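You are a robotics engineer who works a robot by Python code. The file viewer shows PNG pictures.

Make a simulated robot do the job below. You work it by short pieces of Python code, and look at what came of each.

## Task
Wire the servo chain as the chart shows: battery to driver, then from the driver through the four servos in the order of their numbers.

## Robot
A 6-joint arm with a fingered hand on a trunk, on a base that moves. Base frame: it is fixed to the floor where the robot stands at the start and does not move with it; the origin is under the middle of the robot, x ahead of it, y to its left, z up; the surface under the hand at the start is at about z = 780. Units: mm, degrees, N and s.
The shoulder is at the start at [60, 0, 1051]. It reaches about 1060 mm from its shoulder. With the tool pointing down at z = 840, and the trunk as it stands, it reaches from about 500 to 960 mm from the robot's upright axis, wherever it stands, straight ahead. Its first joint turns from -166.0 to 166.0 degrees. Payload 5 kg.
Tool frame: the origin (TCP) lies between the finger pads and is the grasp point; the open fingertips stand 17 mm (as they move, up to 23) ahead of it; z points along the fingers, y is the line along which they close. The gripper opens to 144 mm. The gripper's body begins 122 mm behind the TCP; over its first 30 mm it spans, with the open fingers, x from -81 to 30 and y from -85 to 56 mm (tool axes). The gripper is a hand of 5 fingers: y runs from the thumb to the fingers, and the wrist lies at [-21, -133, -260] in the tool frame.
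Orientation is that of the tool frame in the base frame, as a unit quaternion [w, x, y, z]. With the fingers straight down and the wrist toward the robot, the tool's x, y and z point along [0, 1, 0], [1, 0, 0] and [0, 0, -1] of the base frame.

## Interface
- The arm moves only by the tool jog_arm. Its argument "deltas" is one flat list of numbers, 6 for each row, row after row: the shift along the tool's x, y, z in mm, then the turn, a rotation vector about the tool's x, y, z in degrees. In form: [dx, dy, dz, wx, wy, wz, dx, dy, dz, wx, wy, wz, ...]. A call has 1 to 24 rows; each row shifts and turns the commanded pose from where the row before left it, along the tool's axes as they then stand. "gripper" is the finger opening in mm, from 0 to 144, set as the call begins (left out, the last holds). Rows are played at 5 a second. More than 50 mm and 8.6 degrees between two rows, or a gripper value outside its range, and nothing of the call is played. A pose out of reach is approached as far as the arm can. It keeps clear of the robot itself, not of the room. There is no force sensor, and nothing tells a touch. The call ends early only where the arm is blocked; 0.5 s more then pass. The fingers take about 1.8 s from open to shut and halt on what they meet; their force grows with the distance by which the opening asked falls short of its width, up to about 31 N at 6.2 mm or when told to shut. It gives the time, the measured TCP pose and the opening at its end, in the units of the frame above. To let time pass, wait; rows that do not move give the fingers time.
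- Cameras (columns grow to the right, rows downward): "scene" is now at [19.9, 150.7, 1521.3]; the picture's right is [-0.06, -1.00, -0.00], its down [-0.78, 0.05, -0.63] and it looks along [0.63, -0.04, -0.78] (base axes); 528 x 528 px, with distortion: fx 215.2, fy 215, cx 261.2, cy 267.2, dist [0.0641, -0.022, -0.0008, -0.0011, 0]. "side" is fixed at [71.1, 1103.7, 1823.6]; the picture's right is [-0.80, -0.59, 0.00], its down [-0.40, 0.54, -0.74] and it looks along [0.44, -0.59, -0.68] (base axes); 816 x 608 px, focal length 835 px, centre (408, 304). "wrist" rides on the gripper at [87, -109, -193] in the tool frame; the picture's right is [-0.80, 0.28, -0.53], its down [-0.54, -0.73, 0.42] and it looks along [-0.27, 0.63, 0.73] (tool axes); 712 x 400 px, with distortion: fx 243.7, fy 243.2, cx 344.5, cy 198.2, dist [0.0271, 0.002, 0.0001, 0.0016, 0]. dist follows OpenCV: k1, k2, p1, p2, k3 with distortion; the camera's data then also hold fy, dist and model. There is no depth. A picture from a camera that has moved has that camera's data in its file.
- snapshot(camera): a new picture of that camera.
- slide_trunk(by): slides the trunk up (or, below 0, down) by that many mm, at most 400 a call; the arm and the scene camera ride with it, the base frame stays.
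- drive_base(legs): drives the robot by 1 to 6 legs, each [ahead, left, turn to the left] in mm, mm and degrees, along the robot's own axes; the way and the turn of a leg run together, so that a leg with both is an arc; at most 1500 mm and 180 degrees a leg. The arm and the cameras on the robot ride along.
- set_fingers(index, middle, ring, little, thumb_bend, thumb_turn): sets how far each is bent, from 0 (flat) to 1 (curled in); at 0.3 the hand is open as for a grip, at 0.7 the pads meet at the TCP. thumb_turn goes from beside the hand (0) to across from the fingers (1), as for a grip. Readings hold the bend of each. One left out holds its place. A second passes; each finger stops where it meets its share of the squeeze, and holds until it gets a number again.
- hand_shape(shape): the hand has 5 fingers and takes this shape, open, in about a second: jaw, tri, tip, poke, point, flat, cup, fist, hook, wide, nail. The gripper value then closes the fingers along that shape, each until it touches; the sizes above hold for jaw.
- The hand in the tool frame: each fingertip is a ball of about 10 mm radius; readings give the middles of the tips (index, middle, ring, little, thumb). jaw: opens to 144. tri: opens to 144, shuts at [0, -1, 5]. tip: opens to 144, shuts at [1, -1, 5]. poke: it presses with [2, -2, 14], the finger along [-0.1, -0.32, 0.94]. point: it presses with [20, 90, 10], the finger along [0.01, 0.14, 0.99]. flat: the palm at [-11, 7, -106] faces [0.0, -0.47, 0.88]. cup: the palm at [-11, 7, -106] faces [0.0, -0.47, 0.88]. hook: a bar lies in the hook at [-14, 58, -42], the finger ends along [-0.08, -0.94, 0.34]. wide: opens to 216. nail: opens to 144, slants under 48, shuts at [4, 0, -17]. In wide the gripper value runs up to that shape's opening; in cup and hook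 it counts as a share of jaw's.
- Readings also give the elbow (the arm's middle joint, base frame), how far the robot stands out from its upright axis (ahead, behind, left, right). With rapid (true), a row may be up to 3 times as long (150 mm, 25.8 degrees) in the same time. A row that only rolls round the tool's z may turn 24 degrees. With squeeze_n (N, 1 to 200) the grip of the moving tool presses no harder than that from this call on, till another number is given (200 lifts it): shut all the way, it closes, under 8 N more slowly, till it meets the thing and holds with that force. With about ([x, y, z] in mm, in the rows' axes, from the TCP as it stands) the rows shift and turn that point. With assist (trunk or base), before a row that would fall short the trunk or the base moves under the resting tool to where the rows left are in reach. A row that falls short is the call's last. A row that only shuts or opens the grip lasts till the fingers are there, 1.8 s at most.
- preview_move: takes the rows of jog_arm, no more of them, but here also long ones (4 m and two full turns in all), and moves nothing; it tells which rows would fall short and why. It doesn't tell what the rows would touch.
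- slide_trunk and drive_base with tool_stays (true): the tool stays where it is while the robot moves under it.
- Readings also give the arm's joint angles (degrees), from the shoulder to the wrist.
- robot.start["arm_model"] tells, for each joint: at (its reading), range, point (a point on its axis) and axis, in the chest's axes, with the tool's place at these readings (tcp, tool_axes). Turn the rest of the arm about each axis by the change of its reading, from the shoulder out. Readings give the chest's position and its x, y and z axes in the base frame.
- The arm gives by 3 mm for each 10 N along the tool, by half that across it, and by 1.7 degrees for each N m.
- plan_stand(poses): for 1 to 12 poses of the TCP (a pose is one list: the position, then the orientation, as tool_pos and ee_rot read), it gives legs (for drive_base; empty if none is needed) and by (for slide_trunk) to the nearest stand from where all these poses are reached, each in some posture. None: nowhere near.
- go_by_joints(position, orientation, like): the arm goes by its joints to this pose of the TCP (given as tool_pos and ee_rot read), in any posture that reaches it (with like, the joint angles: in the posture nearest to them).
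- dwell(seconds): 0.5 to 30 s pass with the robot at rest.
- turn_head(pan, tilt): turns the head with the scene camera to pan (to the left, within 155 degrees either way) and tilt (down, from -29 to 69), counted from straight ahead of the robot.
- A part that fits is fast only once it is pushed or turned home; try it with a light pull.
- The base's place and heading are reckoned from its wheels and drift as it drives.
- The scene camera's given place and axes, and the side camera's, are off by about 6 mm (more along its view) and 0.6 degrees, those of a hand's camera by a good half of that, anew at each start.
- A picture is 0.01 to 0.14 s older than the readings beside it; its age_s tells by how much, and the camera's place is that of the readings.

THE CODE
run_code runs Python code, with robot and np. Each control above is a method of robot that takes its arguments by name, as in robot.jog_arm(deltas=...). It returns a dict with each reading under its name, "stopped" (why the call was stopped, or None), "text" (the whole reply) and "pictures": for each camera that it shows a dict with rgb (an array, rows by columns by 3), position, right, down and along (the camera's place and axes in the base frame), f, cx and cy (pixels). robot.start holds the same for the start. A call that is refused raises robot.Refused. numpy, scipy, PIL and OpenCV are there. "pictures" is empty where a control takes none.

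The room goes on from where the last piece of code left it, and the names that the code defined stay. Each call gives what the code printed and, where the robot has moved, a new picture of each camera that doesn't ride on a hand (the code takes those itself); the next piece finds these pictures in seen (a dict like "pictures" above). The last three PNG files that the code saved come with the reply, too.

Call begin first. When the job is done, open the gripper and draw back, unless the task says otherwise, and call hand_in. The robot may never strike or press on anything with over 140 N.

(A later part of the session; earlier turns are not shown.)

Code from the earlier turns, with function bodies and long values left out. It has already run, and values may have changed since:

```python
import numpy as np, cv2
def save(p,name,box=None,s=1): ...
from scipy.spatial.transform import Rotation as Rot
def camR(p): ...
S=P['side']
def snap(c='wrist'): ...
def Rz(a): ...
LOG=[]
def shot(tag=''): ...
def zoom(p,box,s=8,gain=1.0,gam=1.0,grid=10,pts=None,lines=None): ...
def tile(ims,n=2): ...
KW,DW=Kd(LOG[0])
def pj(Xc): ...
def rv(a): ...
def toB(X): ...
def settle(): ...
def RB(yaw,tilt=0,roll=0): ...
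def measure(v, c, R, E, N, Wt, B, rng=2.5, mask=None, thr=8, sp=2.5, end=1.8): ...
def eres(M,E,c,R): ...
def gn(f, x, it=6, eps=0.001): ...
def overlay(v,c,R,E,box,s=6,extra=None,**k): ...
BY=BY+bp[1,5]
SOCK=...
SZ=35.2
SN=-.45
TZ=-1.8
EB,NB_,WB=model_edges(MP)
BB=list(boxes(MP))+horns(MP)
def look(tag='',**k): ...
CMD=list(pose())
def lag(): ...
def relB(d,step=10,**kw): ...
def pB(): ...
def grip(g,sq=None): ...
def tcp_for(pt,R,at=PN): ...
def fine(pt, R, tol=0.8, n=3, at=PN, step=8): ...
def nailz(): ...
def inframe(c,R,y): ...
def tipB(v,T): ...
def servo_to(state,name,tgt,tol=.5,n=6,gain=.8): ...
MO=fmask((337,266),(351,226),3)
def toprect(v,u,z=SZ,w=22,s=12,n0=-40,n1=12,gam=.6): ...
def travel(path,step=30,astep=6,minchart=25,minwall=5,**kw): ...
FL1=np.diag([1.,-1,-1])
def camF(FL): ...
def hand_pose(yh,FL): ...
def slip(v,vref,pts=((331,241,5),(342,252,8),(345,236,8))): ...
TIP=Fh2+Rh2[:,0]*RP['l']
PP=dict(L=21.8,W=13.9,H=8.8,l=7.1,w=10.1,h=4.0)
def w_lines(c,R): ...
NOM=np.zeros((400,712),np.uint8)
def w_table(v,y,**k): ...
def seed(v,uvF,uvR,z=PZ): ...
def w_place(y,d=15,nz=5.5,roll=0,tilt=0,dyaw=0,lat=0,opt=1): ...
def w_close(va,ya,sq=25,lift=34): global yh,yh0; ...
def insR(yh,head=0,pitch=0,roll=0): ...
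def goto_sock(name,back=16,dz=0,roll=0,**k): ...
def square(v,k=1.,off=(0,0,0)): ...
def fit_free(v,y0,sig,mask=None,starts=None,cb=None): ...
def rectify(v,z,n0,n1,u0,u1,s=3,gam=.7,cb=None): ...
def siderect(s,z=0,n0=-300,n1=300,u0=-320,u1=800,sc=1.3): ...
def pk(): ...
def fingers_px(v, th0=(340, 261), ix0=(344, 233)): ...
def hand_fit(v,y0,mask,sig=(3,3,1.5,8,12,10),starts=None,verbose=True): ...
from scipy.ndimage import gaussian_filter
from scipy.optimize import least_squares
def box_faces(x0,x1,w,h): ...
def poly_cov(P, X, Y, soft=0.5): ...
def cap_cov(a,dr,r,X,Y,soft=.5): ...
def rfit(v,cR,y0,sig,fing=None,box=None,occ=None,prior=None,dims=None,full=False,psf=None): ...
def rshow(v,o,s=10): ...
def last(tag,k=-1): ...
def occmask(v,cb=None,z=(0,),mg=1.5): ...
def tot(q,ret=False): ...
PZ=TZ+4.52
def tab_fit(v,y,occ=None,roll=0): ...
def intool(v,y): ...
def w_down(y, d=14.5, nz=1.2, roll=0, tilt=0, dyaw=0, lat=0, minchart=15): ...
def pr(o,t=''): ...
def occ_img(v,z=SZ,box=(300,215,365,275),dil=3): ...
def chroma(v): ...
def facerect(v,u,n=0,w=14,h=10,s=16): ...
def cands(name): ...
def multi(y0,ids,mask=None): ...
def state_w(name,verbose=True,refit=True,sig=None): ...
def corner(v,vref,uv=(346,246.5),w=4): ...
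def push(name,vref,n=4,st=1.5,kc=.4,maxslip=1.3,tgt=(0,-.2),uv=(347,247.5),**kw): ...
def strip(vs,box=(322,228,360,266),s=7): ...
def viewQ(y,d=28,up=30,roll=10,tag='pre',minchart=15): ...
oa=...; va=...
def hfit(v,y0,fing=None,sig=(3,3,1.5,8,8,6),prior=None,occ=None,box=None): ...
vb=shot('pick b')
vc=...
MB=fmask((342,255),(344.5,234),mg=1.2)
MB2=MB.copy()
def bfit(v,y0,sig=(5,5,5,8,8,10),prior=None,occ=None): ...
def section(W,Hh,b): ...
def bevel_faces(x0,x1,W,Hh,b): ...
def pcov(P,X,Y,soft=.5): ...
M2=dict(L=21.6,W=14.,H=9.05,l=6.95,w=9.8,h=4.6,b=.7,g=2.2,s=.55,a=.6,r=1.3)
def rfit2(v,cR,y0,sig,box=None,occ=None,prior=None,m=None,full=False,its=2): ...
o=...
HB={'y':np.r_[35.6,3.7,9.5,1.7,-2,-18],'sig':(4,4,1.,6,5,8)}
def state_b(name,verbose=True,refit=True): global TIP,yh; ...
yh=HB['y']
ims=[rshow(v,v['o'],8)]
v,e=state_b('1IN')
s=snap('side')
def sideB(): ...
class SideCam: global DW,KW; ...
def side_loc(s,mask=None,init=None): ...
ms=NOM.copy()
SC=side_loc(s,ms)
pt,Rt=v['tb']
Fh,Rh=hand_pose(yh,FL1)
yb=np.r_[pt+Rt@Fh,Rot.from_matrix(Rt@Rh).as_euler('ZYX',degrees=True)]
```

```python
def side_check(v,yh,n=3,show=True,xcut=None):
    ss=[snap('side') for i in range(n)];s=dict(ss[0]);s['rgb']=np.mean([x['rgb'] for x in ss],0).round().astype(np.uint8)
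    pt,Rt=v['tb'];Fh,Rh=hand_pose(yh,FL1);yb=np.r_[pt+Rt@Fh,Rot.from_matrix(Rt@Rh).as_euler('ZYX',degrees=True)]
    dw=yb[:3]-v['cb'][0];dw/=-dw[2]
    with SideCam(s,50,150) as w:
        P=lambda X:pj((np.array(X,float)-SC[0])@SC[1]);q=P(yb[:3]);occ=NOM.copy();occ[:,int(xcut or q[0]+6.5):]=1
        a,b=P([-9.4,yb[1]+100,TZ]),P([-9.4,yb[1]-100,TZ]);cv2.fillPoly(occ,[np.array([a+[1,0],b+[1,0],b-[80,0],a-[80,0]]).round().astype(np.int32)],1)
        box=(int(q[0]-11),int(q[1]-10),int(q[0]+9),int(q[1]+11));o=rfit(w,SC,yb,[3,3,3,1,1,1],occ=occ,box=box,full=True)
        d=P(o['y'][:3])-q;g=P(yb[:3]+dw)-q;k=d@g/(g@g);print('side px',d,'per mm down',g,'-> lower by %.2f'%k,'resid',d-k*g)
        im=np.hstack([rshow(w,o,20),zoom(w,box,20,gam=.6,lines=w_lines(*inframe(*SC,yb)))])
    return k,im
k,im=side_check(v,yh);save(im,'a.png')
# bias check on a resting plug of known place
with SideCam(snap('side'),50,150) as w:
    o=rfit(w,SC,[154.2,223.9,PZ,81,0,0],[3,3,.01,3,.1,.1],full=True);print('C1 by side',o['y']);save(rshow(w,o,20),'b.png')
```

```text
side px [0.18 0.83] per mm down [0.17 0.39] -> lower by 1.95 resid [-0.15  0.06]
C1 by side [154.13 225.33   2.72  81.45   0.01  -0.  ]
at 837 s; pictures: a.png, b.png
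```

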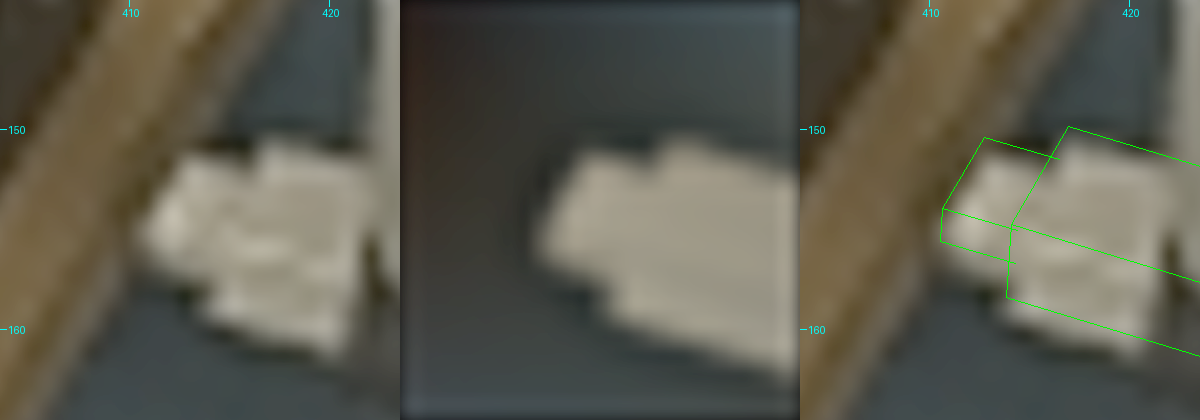

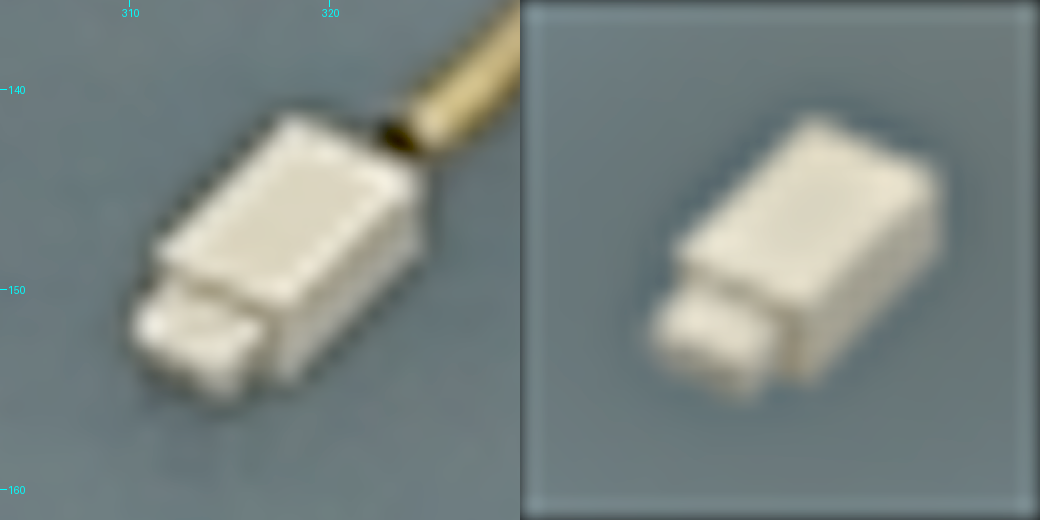

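```python
HB['prior']=np.r_[35.7,3.1,8.3,1.5,-1.5,-18];HB['y']=HB['prior'].copy();HB['sig']=(4,4,.1,6,2,4)
v,e=servo_to(state_b,'1IN',[-10,0,0],tol=.8,n=3);square(v);HB['prior']=HB['y'].copy();HB['sig']=(3,3,.1,5,1,2)
v,e=servo_to(state_b,'1IN',[-2,0,0],tol=.35,gain=.7,n=6)
def pushb(name,n=4,st=1.5,kc=.4,maxslip=1.5,tgt=(0,0)):
    vs=[];Tref=TIP.copy();e=tipB(LOG[-1],Tref)-[SN,SOCK[name],SZ]
    for i in range(n):
        relB([st,-kc*(e[1]-tgt[0]),-kc*(e[2]-tgt[1])],step=2);v,e2=state_b(name);e=tipB(v,Tref)-[SN,SOCK[name],SZ];vs.append(v)
        print('     rigid tip',np.round(e,1),'slip %.1f'%(e[0]-e2[0]))
        if e[0]-e2[0]>maxslip or e2[0]>7.2:break
    return vs
vref=v;vs=pushb('1IN',5)
save(tile([zoom(x,(296,216,356,266),7,gam=.6,gain=1.2) for x in [vref]+vs],3),'a.png')
```

```text
281 tip [-21.1, -1.1, -0.5] ypr [-0.2, 0.8, 0.6] yh [35.6, 3.0, 8.3, 1.6, -1.8, -17.4] tcp [-64.5, -0.7, -7.3] rms 4.3 lag [1.1, -0.9, 0.3]
282 tip [-9.5, -0.7, -1.2] ypr [-0.1, 0.9, 0.6] yh [35.5, 3.1, 8.3, 1.6, -1.7, -17.4] tcp [-52.8, -0.3, -8.0] rms 4.6 lag [0.3, 0.0, -1.7]
283 tip [-9.6, 0.0, -1.1] ypr [-0.1, 0.7, 0.5] yh [35.6, 3.0, 8.3, 1.7, -1.8, -17.4] tcp [-53.0, 0.4, -8.0] rms 4.6 lag [0.6, -0.3, -1.3]
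284 tip [-10.0, 0.4, -0.1] ypr [-0.1, 0.9, 0.5] yh [35.5, 3.0, 8.3, 1.6, -1.7, -17.5] tcp [-53.4, 0.8, -7.0] rms 4.8 lag [1.0, 0.3, -1.2]
285 tip [-10.8, 0.4, 0.3] ypr [-0.2, 0.0, 0.0] yh [35.5, 3.0, 8.3, 1.5, -1.8, -17.6] tcp [-54.0, 0.7, -7.1] rms 4.4 lag [0.6, 0.0, -1.5]
286 tip [-2.0, -0.6, 0.8] ypr [-0.2, 0.3, 0.0] yh [35.4, 3.0, 8.3, 1.5, -1.7, -17.6] tcp [-45.1, -0.3, -6.6] rms 5.6 lag [1.5, -1.6, -0.1]
287 tip [-1.6, -0.8, -0.3] ypr [-0.8, 0.4, -0.1] yh [35.1, 2.6, 8.3, 1.0, -1.8, -17.7] tcp [-44.4, -0.0, -7.5] rms 5.4 lag [0.8, -0.5, -1.2]
288 tip [-1.7, -0.8, -0.3] ypr [-0.7, 0.3, -0.1] yh [35.0, 2.6, 8.3, 1.0, -1.8, -17.7] tcp [-44.4, -0.0, -7.6] rms 5.7 lag [1.1, -1.0, -1.5]
289 tip [-2.6, 1.8, -0.0] ypr [-0.4, 0.2, -0.1] yh [35.2, 2.9, 8.3, 1.4, -1.8, -17.7] tcp [-45.5, 2.2, -7.4] rms 6.8 lag [-0.3, 1.0, -1.8]
290 tip [-1.8, 0.9, 0.2] ypr [0.2, -0.0, 0.1] yh [35.2, 3.2, 8.3, 2.0, -1.8, -17.5] tcp [-44.7, 1.1, -7.3] rms 5.7 lag [1.0, -0.1, -1.4]
291 tip [-2.0, 0.3, 0.5] ypr [0.4, -0.0, -0.2] yh [35.2, 3.3, 8.3, 2.2, -1.8, -17.9] tcp [-44.9, 0.3, -6.9] rms 6.0 lag [0.0, 0.4, -0.9]
292 tip [-1.5, 0.0, -0.4] ypr [1.5, -0.4, 0.1] yh [34.9, 3.7, 8.3, 3.3, -1.8, -17.6] tcp [-44.2, -0.5, -8.1] rms 5.9 lag [-0.6, -0.0, -2.2]
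     rigid tip [-1.3 -0.5 -0.6] slip 0.2
293 tip [0.0, 0.1, -0.2] ypr [1.2, -0.2, -0.2] yh [35.1, 3.6, 8.3, 3.0, -1.7, -18.0] tcp [-42.8, -0.3, -7.8] rms 6.7 lag [0.0, 0.8, -1.4]
     rigid tip [ 0.1 -0.3 -0.3] slip 0.1
294 tip [-1.2, -0.0, -0.4] ypr [0.2, 0.3, -0.5] yh [33.5, 3.3, 8.3, 1.9, -1.4, -18.1] tcp [-42.5, -0.1, -7.9] rms 6.5 lag [-1.2, 0.8, -1.6]
     rigid tip [ 0.4 -0.1 -0.4] slip 1.7
at 852 s; pictures: scene, side, a.png
```

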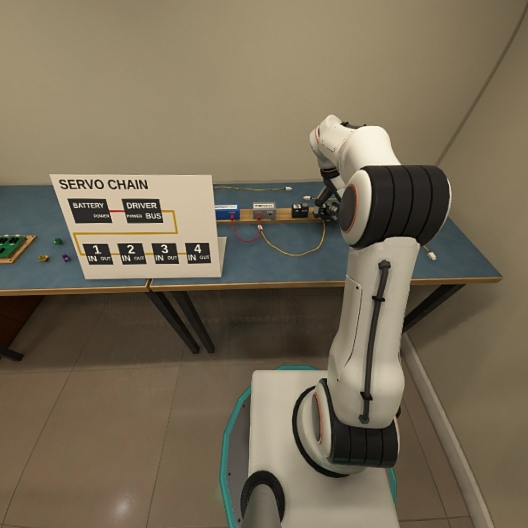

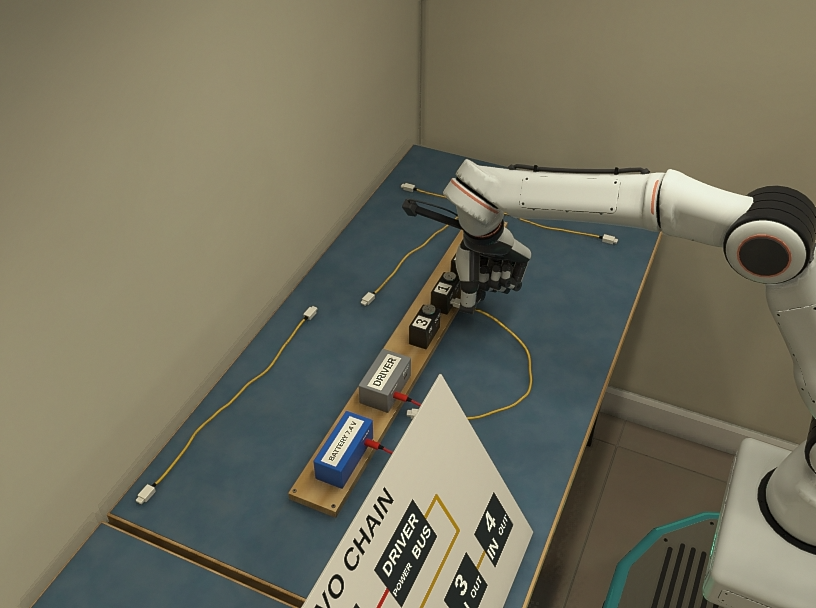

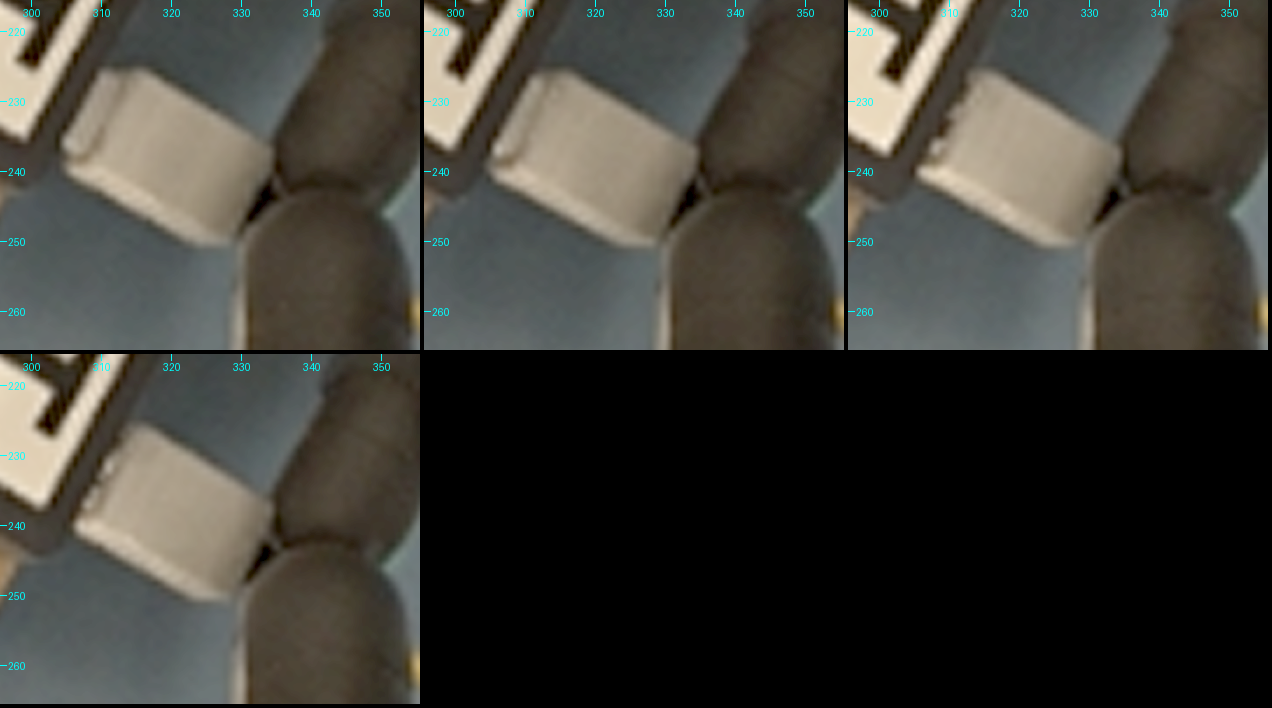

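```python
T0=hand_pose(vref['o']['y'],FL1);T0=T0[0]+T0[1][:,0]*PP['l']
def shifts(v,vref,pts=((331,238,5),(325,248,5),(345,238,7))):
    return slip(v,vref,pts)
def pushb(name,vref,T0,n=4,st=1.5,kc=.4,maxslip=1.5,tgt=(0,0),d0=None):
    vs=[];e=tipB(LOG[-1],T0)-[SN,SOCK[name],SZ]
    for i in range(n):
        relB([st,-kc*(e[1]-tgt[0]),-kc*(e[2]-tgt[1])] if d0 is None or i else d0,step=2);v=look(name,mask=MB);e=tipB(v,T0)-[SN,SOCK[name],SZ];vs.append(v)
        sh=shifts(v,vref);ok=[x for x in sh[:2] if x is not None];m=np.mean(ok,0) if ok else np.array([9,9.]);sl=(.85*m[0]+.5*m[1])/1.07
        print(v['id'],'rigid tip',np.round(e,1),'shift',sh,'slip %.1f'%sl,'depth %.1f'%(e[0]-sl),'lag',np.round(lag(),1))
        if sl>maxslip or e[0]-sl>7.4:break
    return vs
vs=pushb('1IN',vref,T0,5)
save(tile([zoom(x,(296,216,356,266),7,gam=.6,gain=1.2) for x in [vref]+vs],3),'a.png')
```

```text
295 rigid tip [1.1 0.1 0.4] shift [[-0.1, 0.3], [0.0, 0.2], [-0.1, 0.2]] slip 0.1 depth 1.0 lag [-2.  -0.8  0.4]
296 rigid tip [ 2.3  0.2 -0.1] shift [[0.1, 0.4], [0.3, 0.4], [-0.2, 0.4]] slip 0.3 depth 2.0 lag [-2.2  0.  -0.2]
297 rigid tip [ 3.9  0.2 -0.2] shift [[0.4, 0.6], [0.6, 0.6], [-0.3, 0.5]] slip 0.7 depth 3.2 lag [-2.7  0.5 -1.4]
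298 rigid tip [6.1 0.2 0.2] shift [[0.0, 0.5], [0.2, 0.5], [-0.3, 0.5]] slip 0.3 depth 5.8 lag [-2.  -0.2 -0.5]
299 rigid tip [ 7.4 -0.6  0.1] shift [[0.1, 1.0], [0.1, 1.1], [-0.2, 0.5]] slip 0.6 depth 6.8 lag [-2.9 -1.  -1.2]
at 857 s; pictures: scene, side, a.png
```

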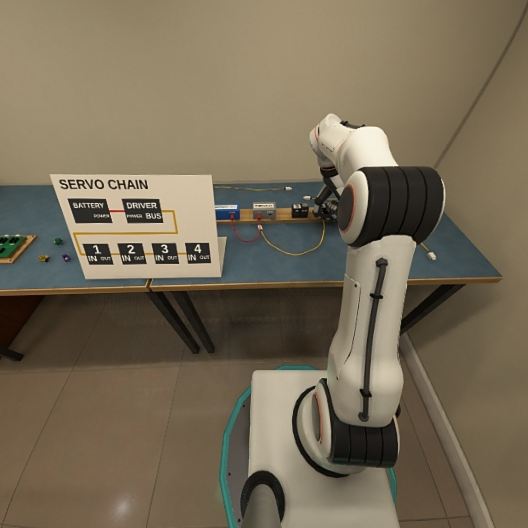

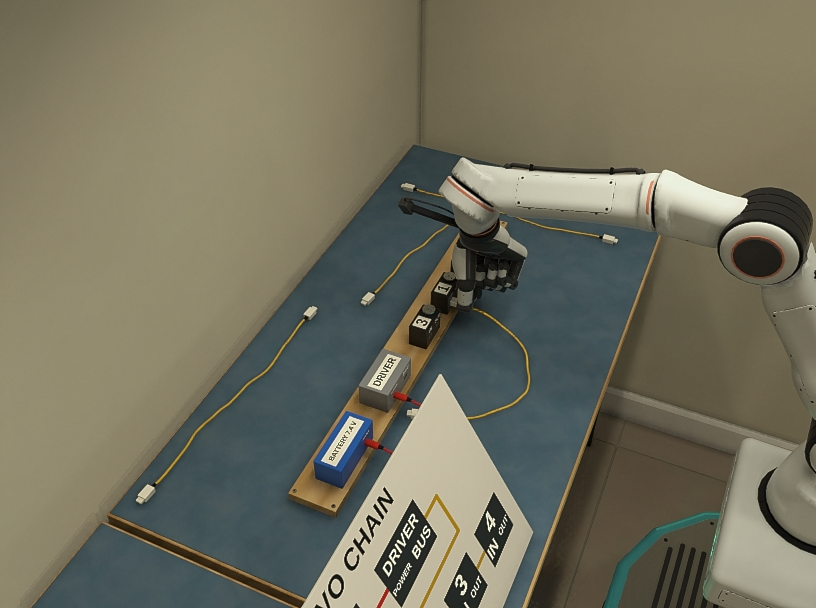

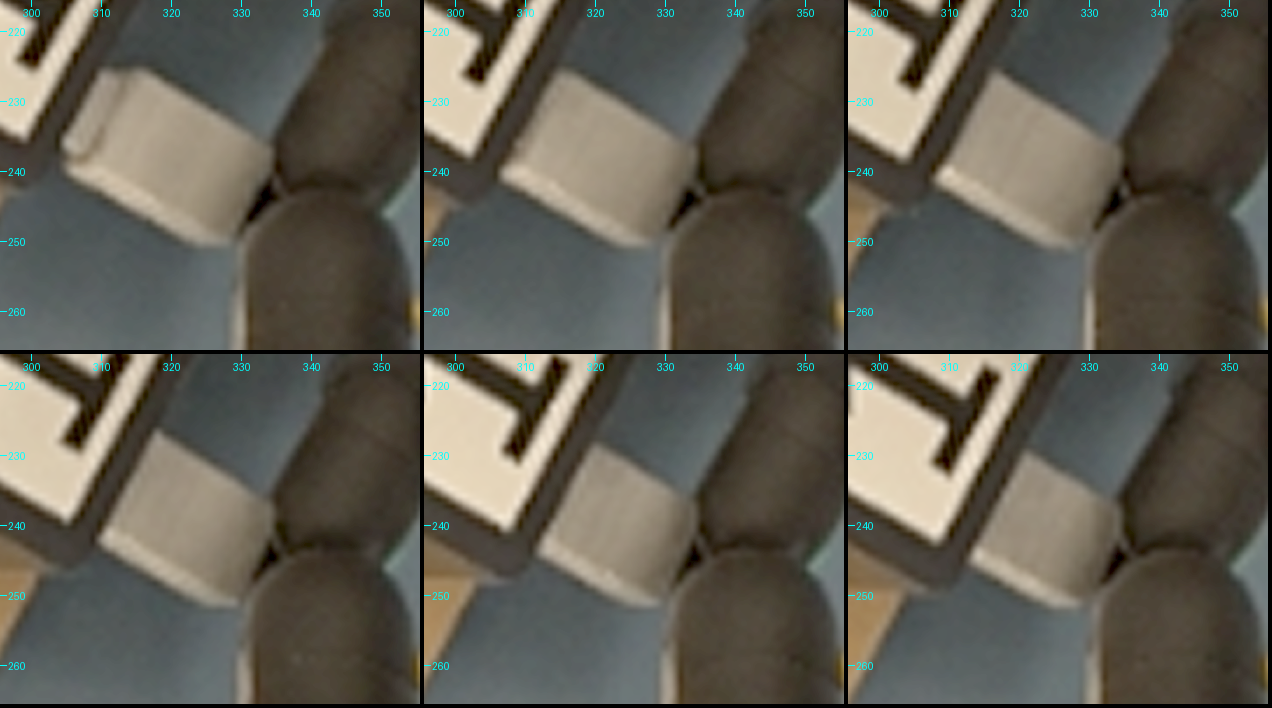

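```python
def step_b(name,d,vref,T0):
    relB(d,step=2);v=look(name,mask=MB);e=tipB(v,T0)-[SN,SOCK[name],SZ]
    sh=shifts(v,vref);ok=[x for x in sh[:2] if x is not None];m=np.mean(ok,0) if ok else np.array([9,9.]);sl=(.85*m[0]+.5*m[1])/1.07
    print(v['id'],'rigid tip',np.round(e,1),'shift',sh,'slip %.1f'%sl,'depth %.1f'%(e[0]-sl),'lag',np.round(lag(),1));return v,e,sl
vs=[]
for k in range(3):
    v,e,sl=step_b('1IN',[1.5,.3,0],vref,T0);vs.append(v)
    if sl>2:break
for k in range(3):
    v,e,sl=step_b('1IN',[-2.5,0,0],vref,T0);vs.append(v)
    if e[0]<5.8:break
save(tile([zoom(x,(296,216,356,266),7,gam=.6,gain=1.2) for x in vs],3),'a.png')
```

```text
300 rigid tip [ 8.3 -0.4  0.3] shift [[0.1, 1.0], [0.4, 1.2], [-0.3, 0.7]] slip 0.7 depth 7.6 lag [-2.2 -0.7 -0.1]
301 rigid tip [ 8.8 -0.3  0.9] shift [[0.1, 0.9], [1.0, 1.5], [-0.4, 0.8]] slip 1.0 depth 7.8 lag [-3.6 -0.6 -0.1]
302 rigid tip [ 9.3 -0.1  0.9] shift [[-0.0, 0.7], [0.6, 1.2], [-0.2, 0.7]] slip 0.7 depth 8.6 lag [-4.3 -1.  -0.9]
303 rigid tip [ 9.1 -0.2  0.9] shift [[-0.6, 0.6], [0.6, 1.2], [-0.3, 0.8]] slip 0.4 depth 8.7 lag [-2.  -1.2 -0.9]
304 rigid tip [ 8.4 -0.   1.2] shift [[-0.3, 0.7], [0.2, 0.9], [-0.5, 0.9]] slip 0.3 depth 8.1 lag [0.4 0.3 0.1]
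305 rigid tip [6.6 0.1 1.4] shift [[-0.8, 0.4], [-0.8, 0.3], [-0.9, 0.3]] slip -0.5 depth 7.1 lag [-0.7  0.4 -0.3]
at 864 s; pictures: scene, side, a.png
```

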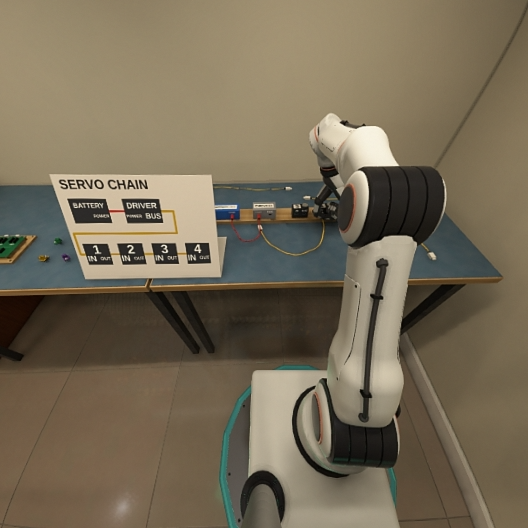

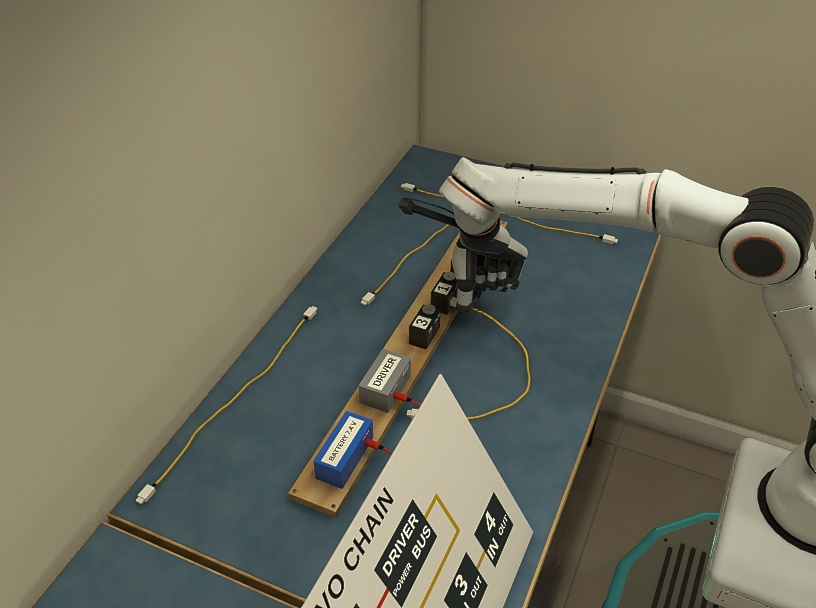

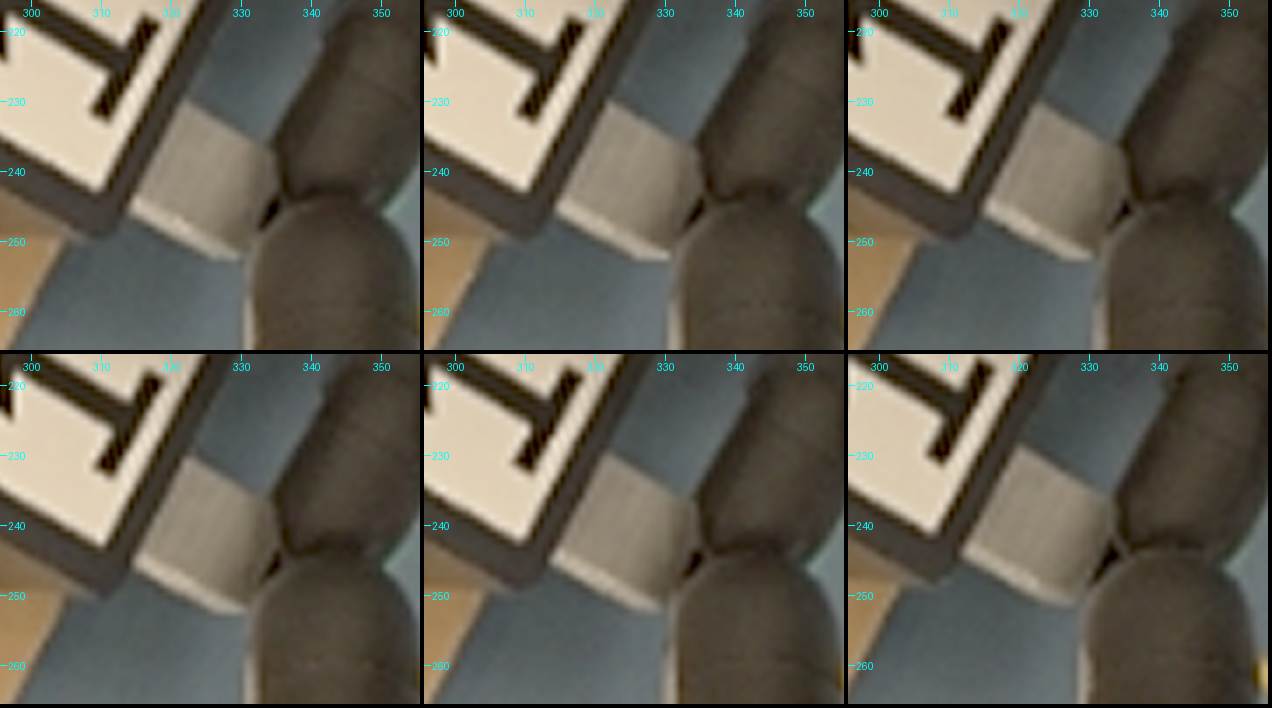

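```python
v,e,sl=step_b('1IN',[-2,0,0],vref,T0)
def seat_img(vs,u,s=12): return np.hstack([toprect(x,u,z=SZ+4.5,w=14,s=s,n0=-34,n1=4) for x in vs])
save(seat_img([LOG[i] for i in (298,299,302,304,305)]+[v],SOCK['1IN'],10),'a.png')
```

```text
306 rigid tip [4.9 0.3 0.4] shift [[-1.0, 0.0], [-1.1, -0.1], [-0.9, 0.2]] slip -0.9 depth 5.7 lag [ 1.7 -2.4 -0.6]
at 865 s; pictures: scene, side, a.png
```

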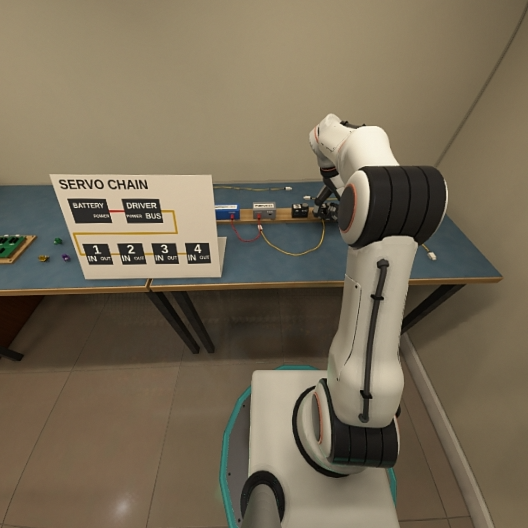

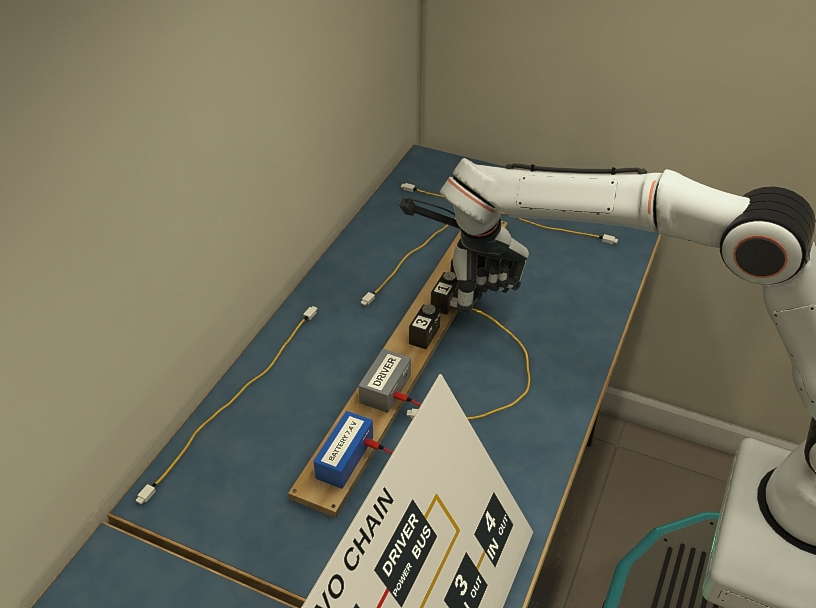

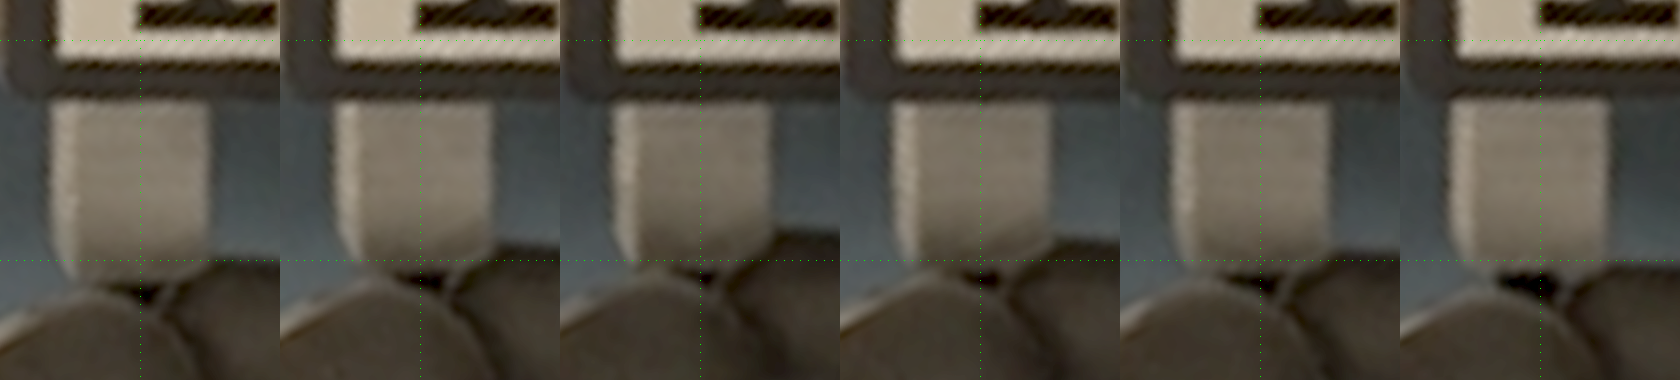

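```python
for k in range(5):
    v,e,sl=step_b('1IN',[2.,0,0],vref,T0)
    if e[0]>8.4:break
relB([-3,0,0],step=2);settle();grip(22);relB([-4,0,25],step=5);settle()
def inspect_seat(names,tag='seat'):
    u=np.mean([SOCK[n] for n in names]);q=pB()
    travel([((q[0],q[1],max(q[2],95)),CMD[1]),((-20,u-30,110),RB(-45,0,10)),((35,u-60,100),RB(8,0,10))],step=20,astep=6)
    v=look(tag,mask=MO,verbose=True);return v
v=inspect_seat(['1IN'])
save(seat_img([v],SOCK['1IN'],16),'a.png');save(v,'b.png',s=2)
o=rfit(v,v['cb'],[-.5,SOCK['1IN'],SZ,0,0,0],[2,2,.3,4,2,2],dims=dict(l=.01),occ=MO,full=True);print(o['y'],o['rms'])
```

```text
307 rigid tip [5.6 0.7 1.5] shift [[-0.3, 0.3], [-0.6, 0.2], [-0.5, 0.6]] slip -0.2 depth 5.8 lag [-1.6  1.1 -1.4]
308 rigid tip [7.  0.2 0.2] shift [[-0.2, 0.6], [0.3, 0.7], [-0.2, 0.5]] slip 0.3 depth 6.6 lag [-1.6 -1.2 -1.6]
309 rigid tip [7.3 0.1 0. ] shift [[0.1, 0.9], [0.6, 0.9], [-0.2, 0.6]] slip 0.7 depth 6.6 lag [-3.2 -1.3 -1.7]
310 rigid tip [ 8.5 -0.4  0.1] shift [[0.3, 1.5], [1.3, 1.7], [-0.3, 1.0]] slip 1.4 depth 7.1 lag [-3.1 -2.  -1.6]
at [ 36.13 128.14  99.47] lag [ 1.13 -1.86 -0.53] q [ 15.3  33.2  60.6  -7.7  72.8 -48.6]
loc 1071 med 0.41 [1.39, 0.33, -0.63, -0.04, 0.08, 0.16] tcp [37.1, 128.21, 97.7]
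[ -0.86 190.35  35.19   0.6   -1.48   1.36] 36.14299854430857
at 879 s; pictures: scene, side, a.png, b.png
```

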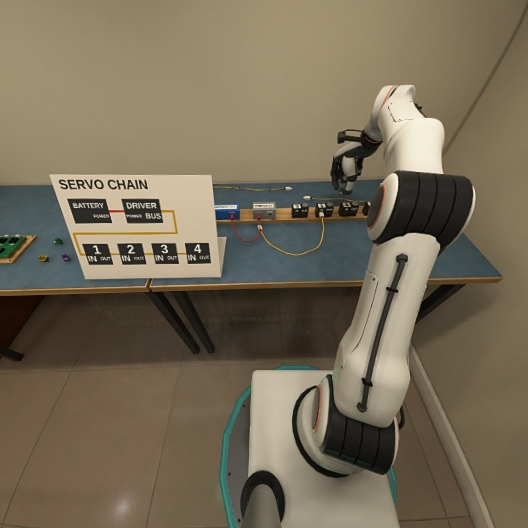

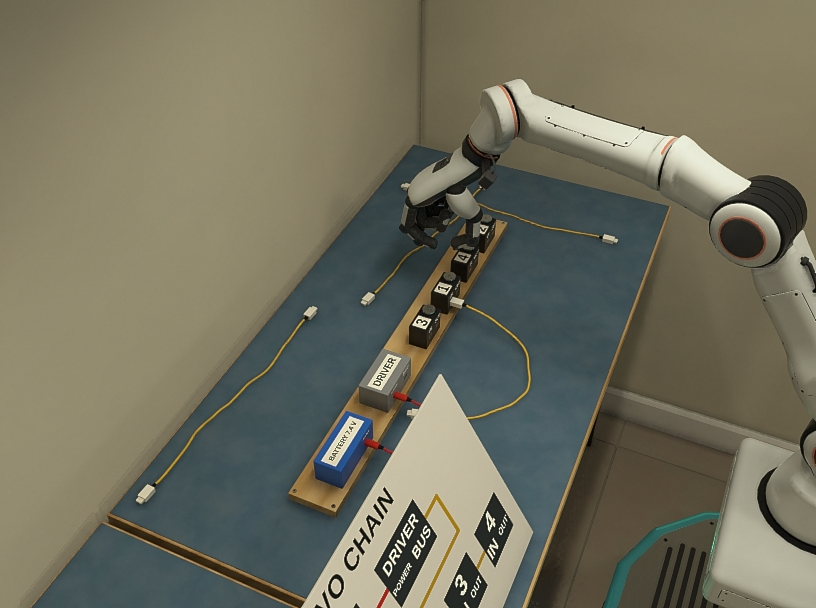

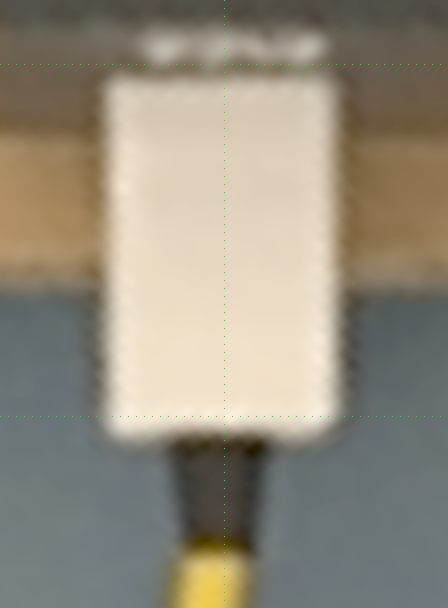

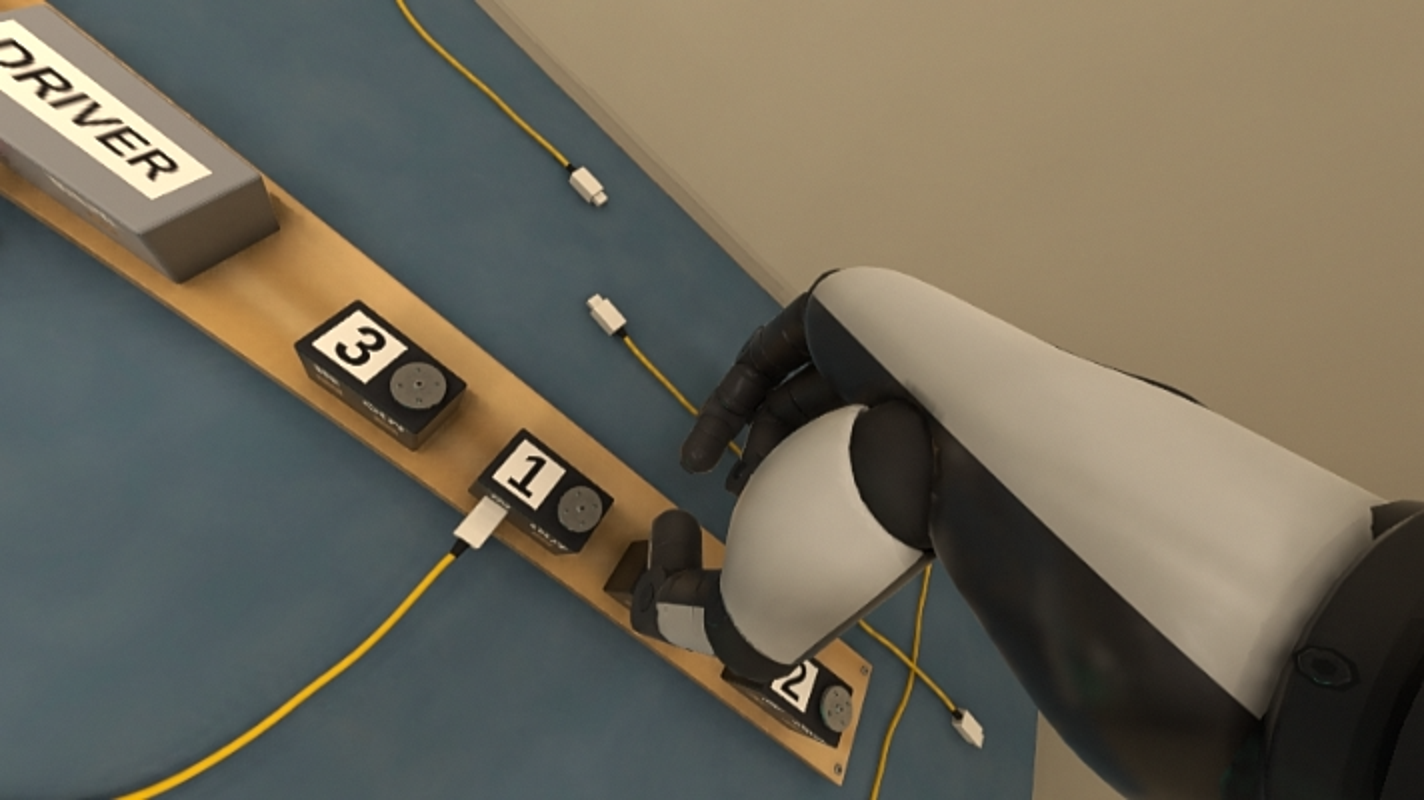

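```python
travel([((-20,170,115),RB(-45,0,10)),((-130,330,100),RB(-65,0,15)),((-175,345,50),RB(-65,0,15))],step=25,astep=6)
v=look('cord',mask=MO,verbose=True)
save(v,'a.png',s=2);save(rectify(v,0,-230,10,280,520,s=4),'b.png')
```

```text
at [-173.43  346.84   50.17] lag [1.57 1.84 0.17] q [-15.7   2.7 108.  -45.8  78.8  65.7]
loc 1107 med 0.24 [2.74, -0.78, -0.97, -0.01, 0.08, 0.0] tcp [-171.42, 345.1, 48.69]
at 885 s; pictures: scene, side, a.png, b.png
```

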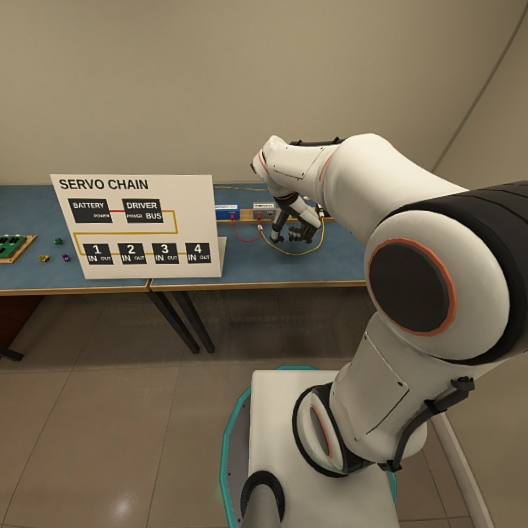

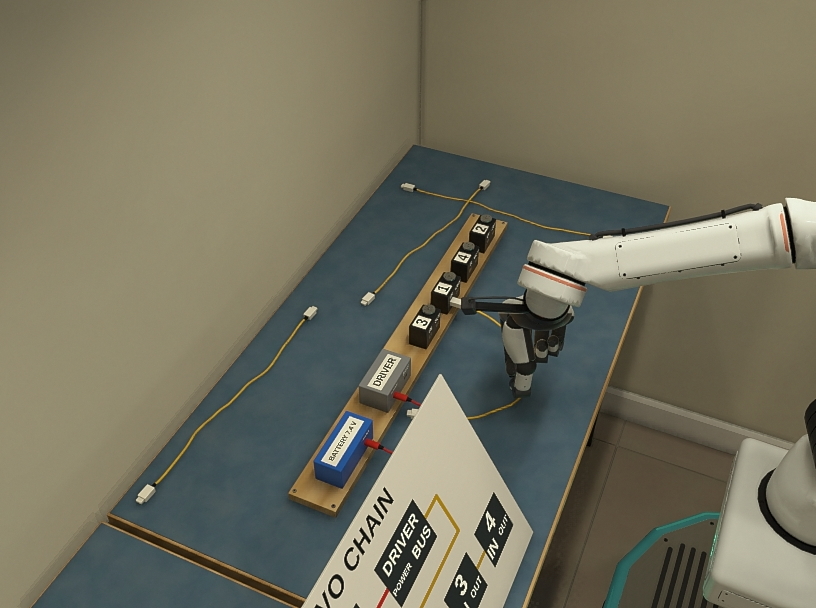

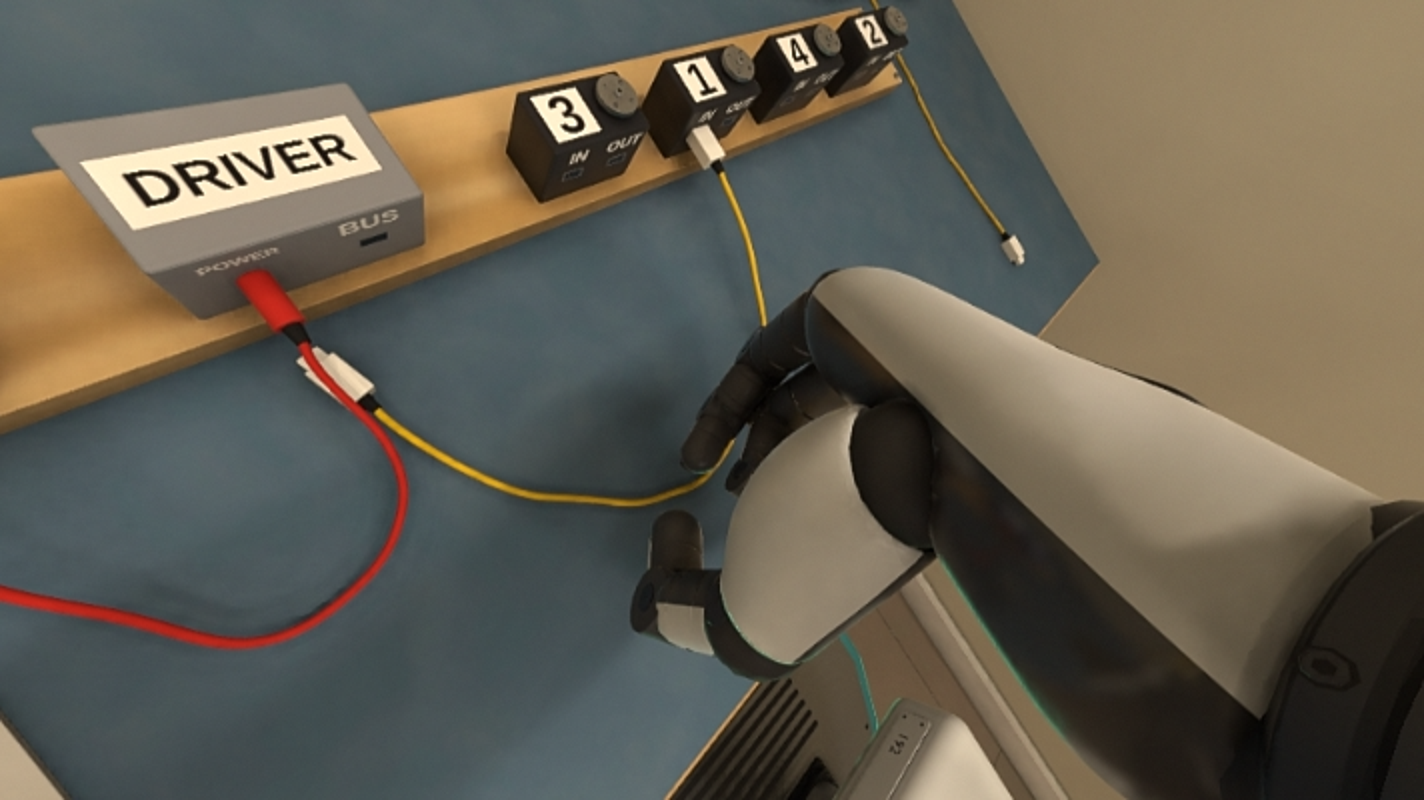

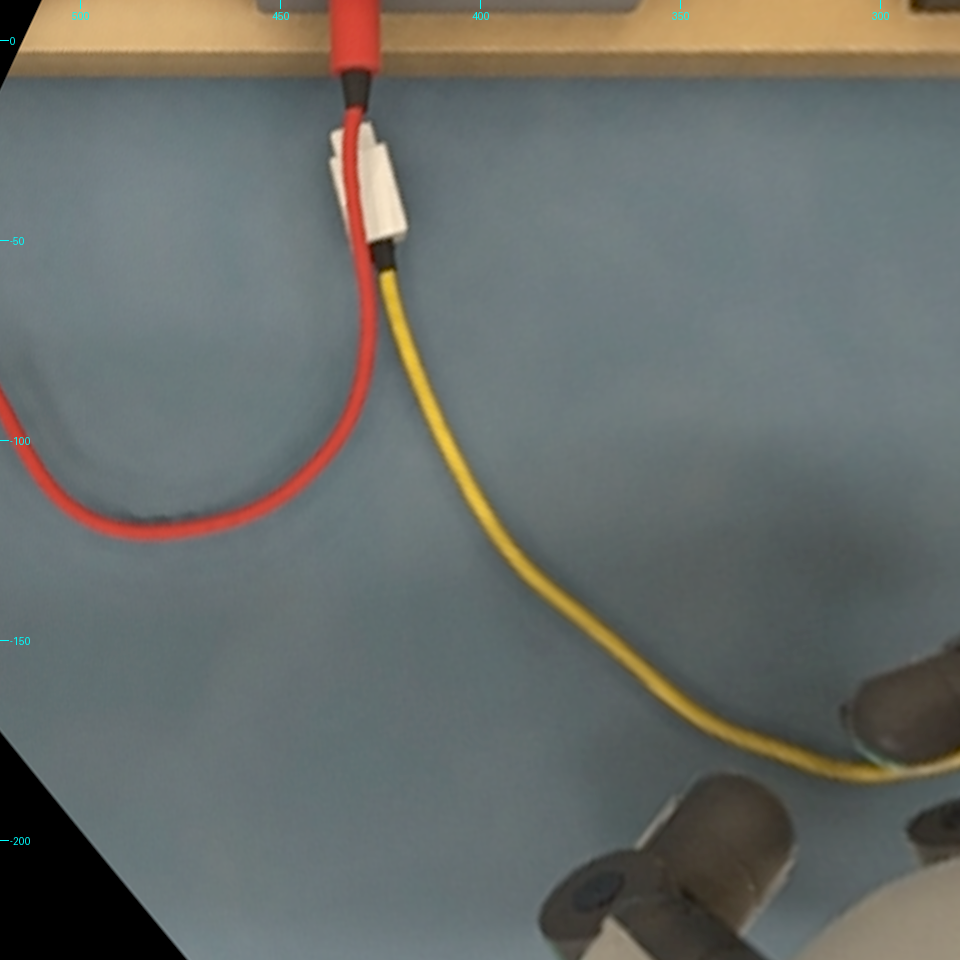

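```python
Rg=RB(-45,0,6);G=np.array([-137.5,384,0])
travel([(tcp_for([G[0],G[1],15],Rg),Rg)],step=10,astep=4)
print(fine([G[0],G[1],6],Rg,tol=1.2,n=2));relB([0,0,nailz()[2]*-1+0.3],step=2);settle();print(nailz(),lag())
va=shot('cord a');print(grip(0,8));vb=shot('cord b')
relB([0,0,7],step=3)
Rg2=RB(-75,0,6)
travel([(tcp_for([-170,355,7],RB(-55,0,6)),RB(-55,0,6)),(tcp_for([-205,335,7],Rg2),Rg2)],step=6,astep=3)
vc=look('cord c',mask=MB)
save(tile([zoom(x,(290,200,380,290),5,gam=.6) for x in (va,vb,vc)],3),'a.png');save(vc,'b.png',s=2)
```

```text
[[-22.0, 6.0, 112.0, -52.0, 63.0, 68.0]]
Traceback (most recent call last):
  File "code151", line 2, in <module>
    travel([(tcp_for([G[0],G[1],15],Rg),Rg)],step=10,astep=4)
    ~~~~~~^^^^^^^^^^^^^^^^^^^^^^^^^^^^^^^^^^^^^^^^^^^^^^^^^^^
  File "code62", line 5, in travel
    if bad: print([np.round(x[0][JI]).tolist() for x in o]);raise RuntimeError('path: '+str(bad))
                                                            ^^^^^^^^^^^^^^^^^^^^^^^^^^^^^^^^^^^^^
RuntimeError: path: [(0, np.float64(0.0), 5, {'chart': (22, 18), 'wallR': (607, 20), 'wallB': (367, 3)})]
at 885 s; pictures: none, as the robot has not moved
```

```python
Rg=RB(-45,0,10)
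travel([(tcp_for([G[0],G[1],15],Rg),Rg)],step=10,astep=4,minchart=20)
print(fine([G[0],G[1],7],Rg,tol=1.2,n=2));relB([0,0,nailz()[2]*-1+0.5],step=2);settle();print(nailz(),lag())
va=shot('cord a');print(grip(0,8));vb=shot('cord b')
relB([0,0,7],step=3)
Rg1=RB(-55,0,10);Rg2=RB(-75,0,10)
travel([(tcp_for([-170,355,7],Rg1),Rg1),(tcp_for([-205,335,7],Rg2),Rg2)],step=6,astep=3,minchart=15)
vc=look('cord c',mask=MB)
save(tile([zoom(x,(290,200,380,290),5,gam=.6) for x in (va,vb,vc)],3),'a.png');save(vc,'b.png',s=2)
```

```text
at [-140.84  381.42    7.57] lag [-0.33 -0.35 -1.44] q [-19.9   6.9 110.1 -47.3  63.4  62.2]
[0.05 0.49 0.27]
[-136.46  383.95    4.37] [ 2.13 -0.74  3.3 ]
0.0
at [-208.02  334.84   -0.43] lag [ 0.7   0.27 -1.44] q [-19.4   1.5 117.7 -51.5  76.8  84.8]
at 898 s; pictures: scene, side, a.png, b.png
```

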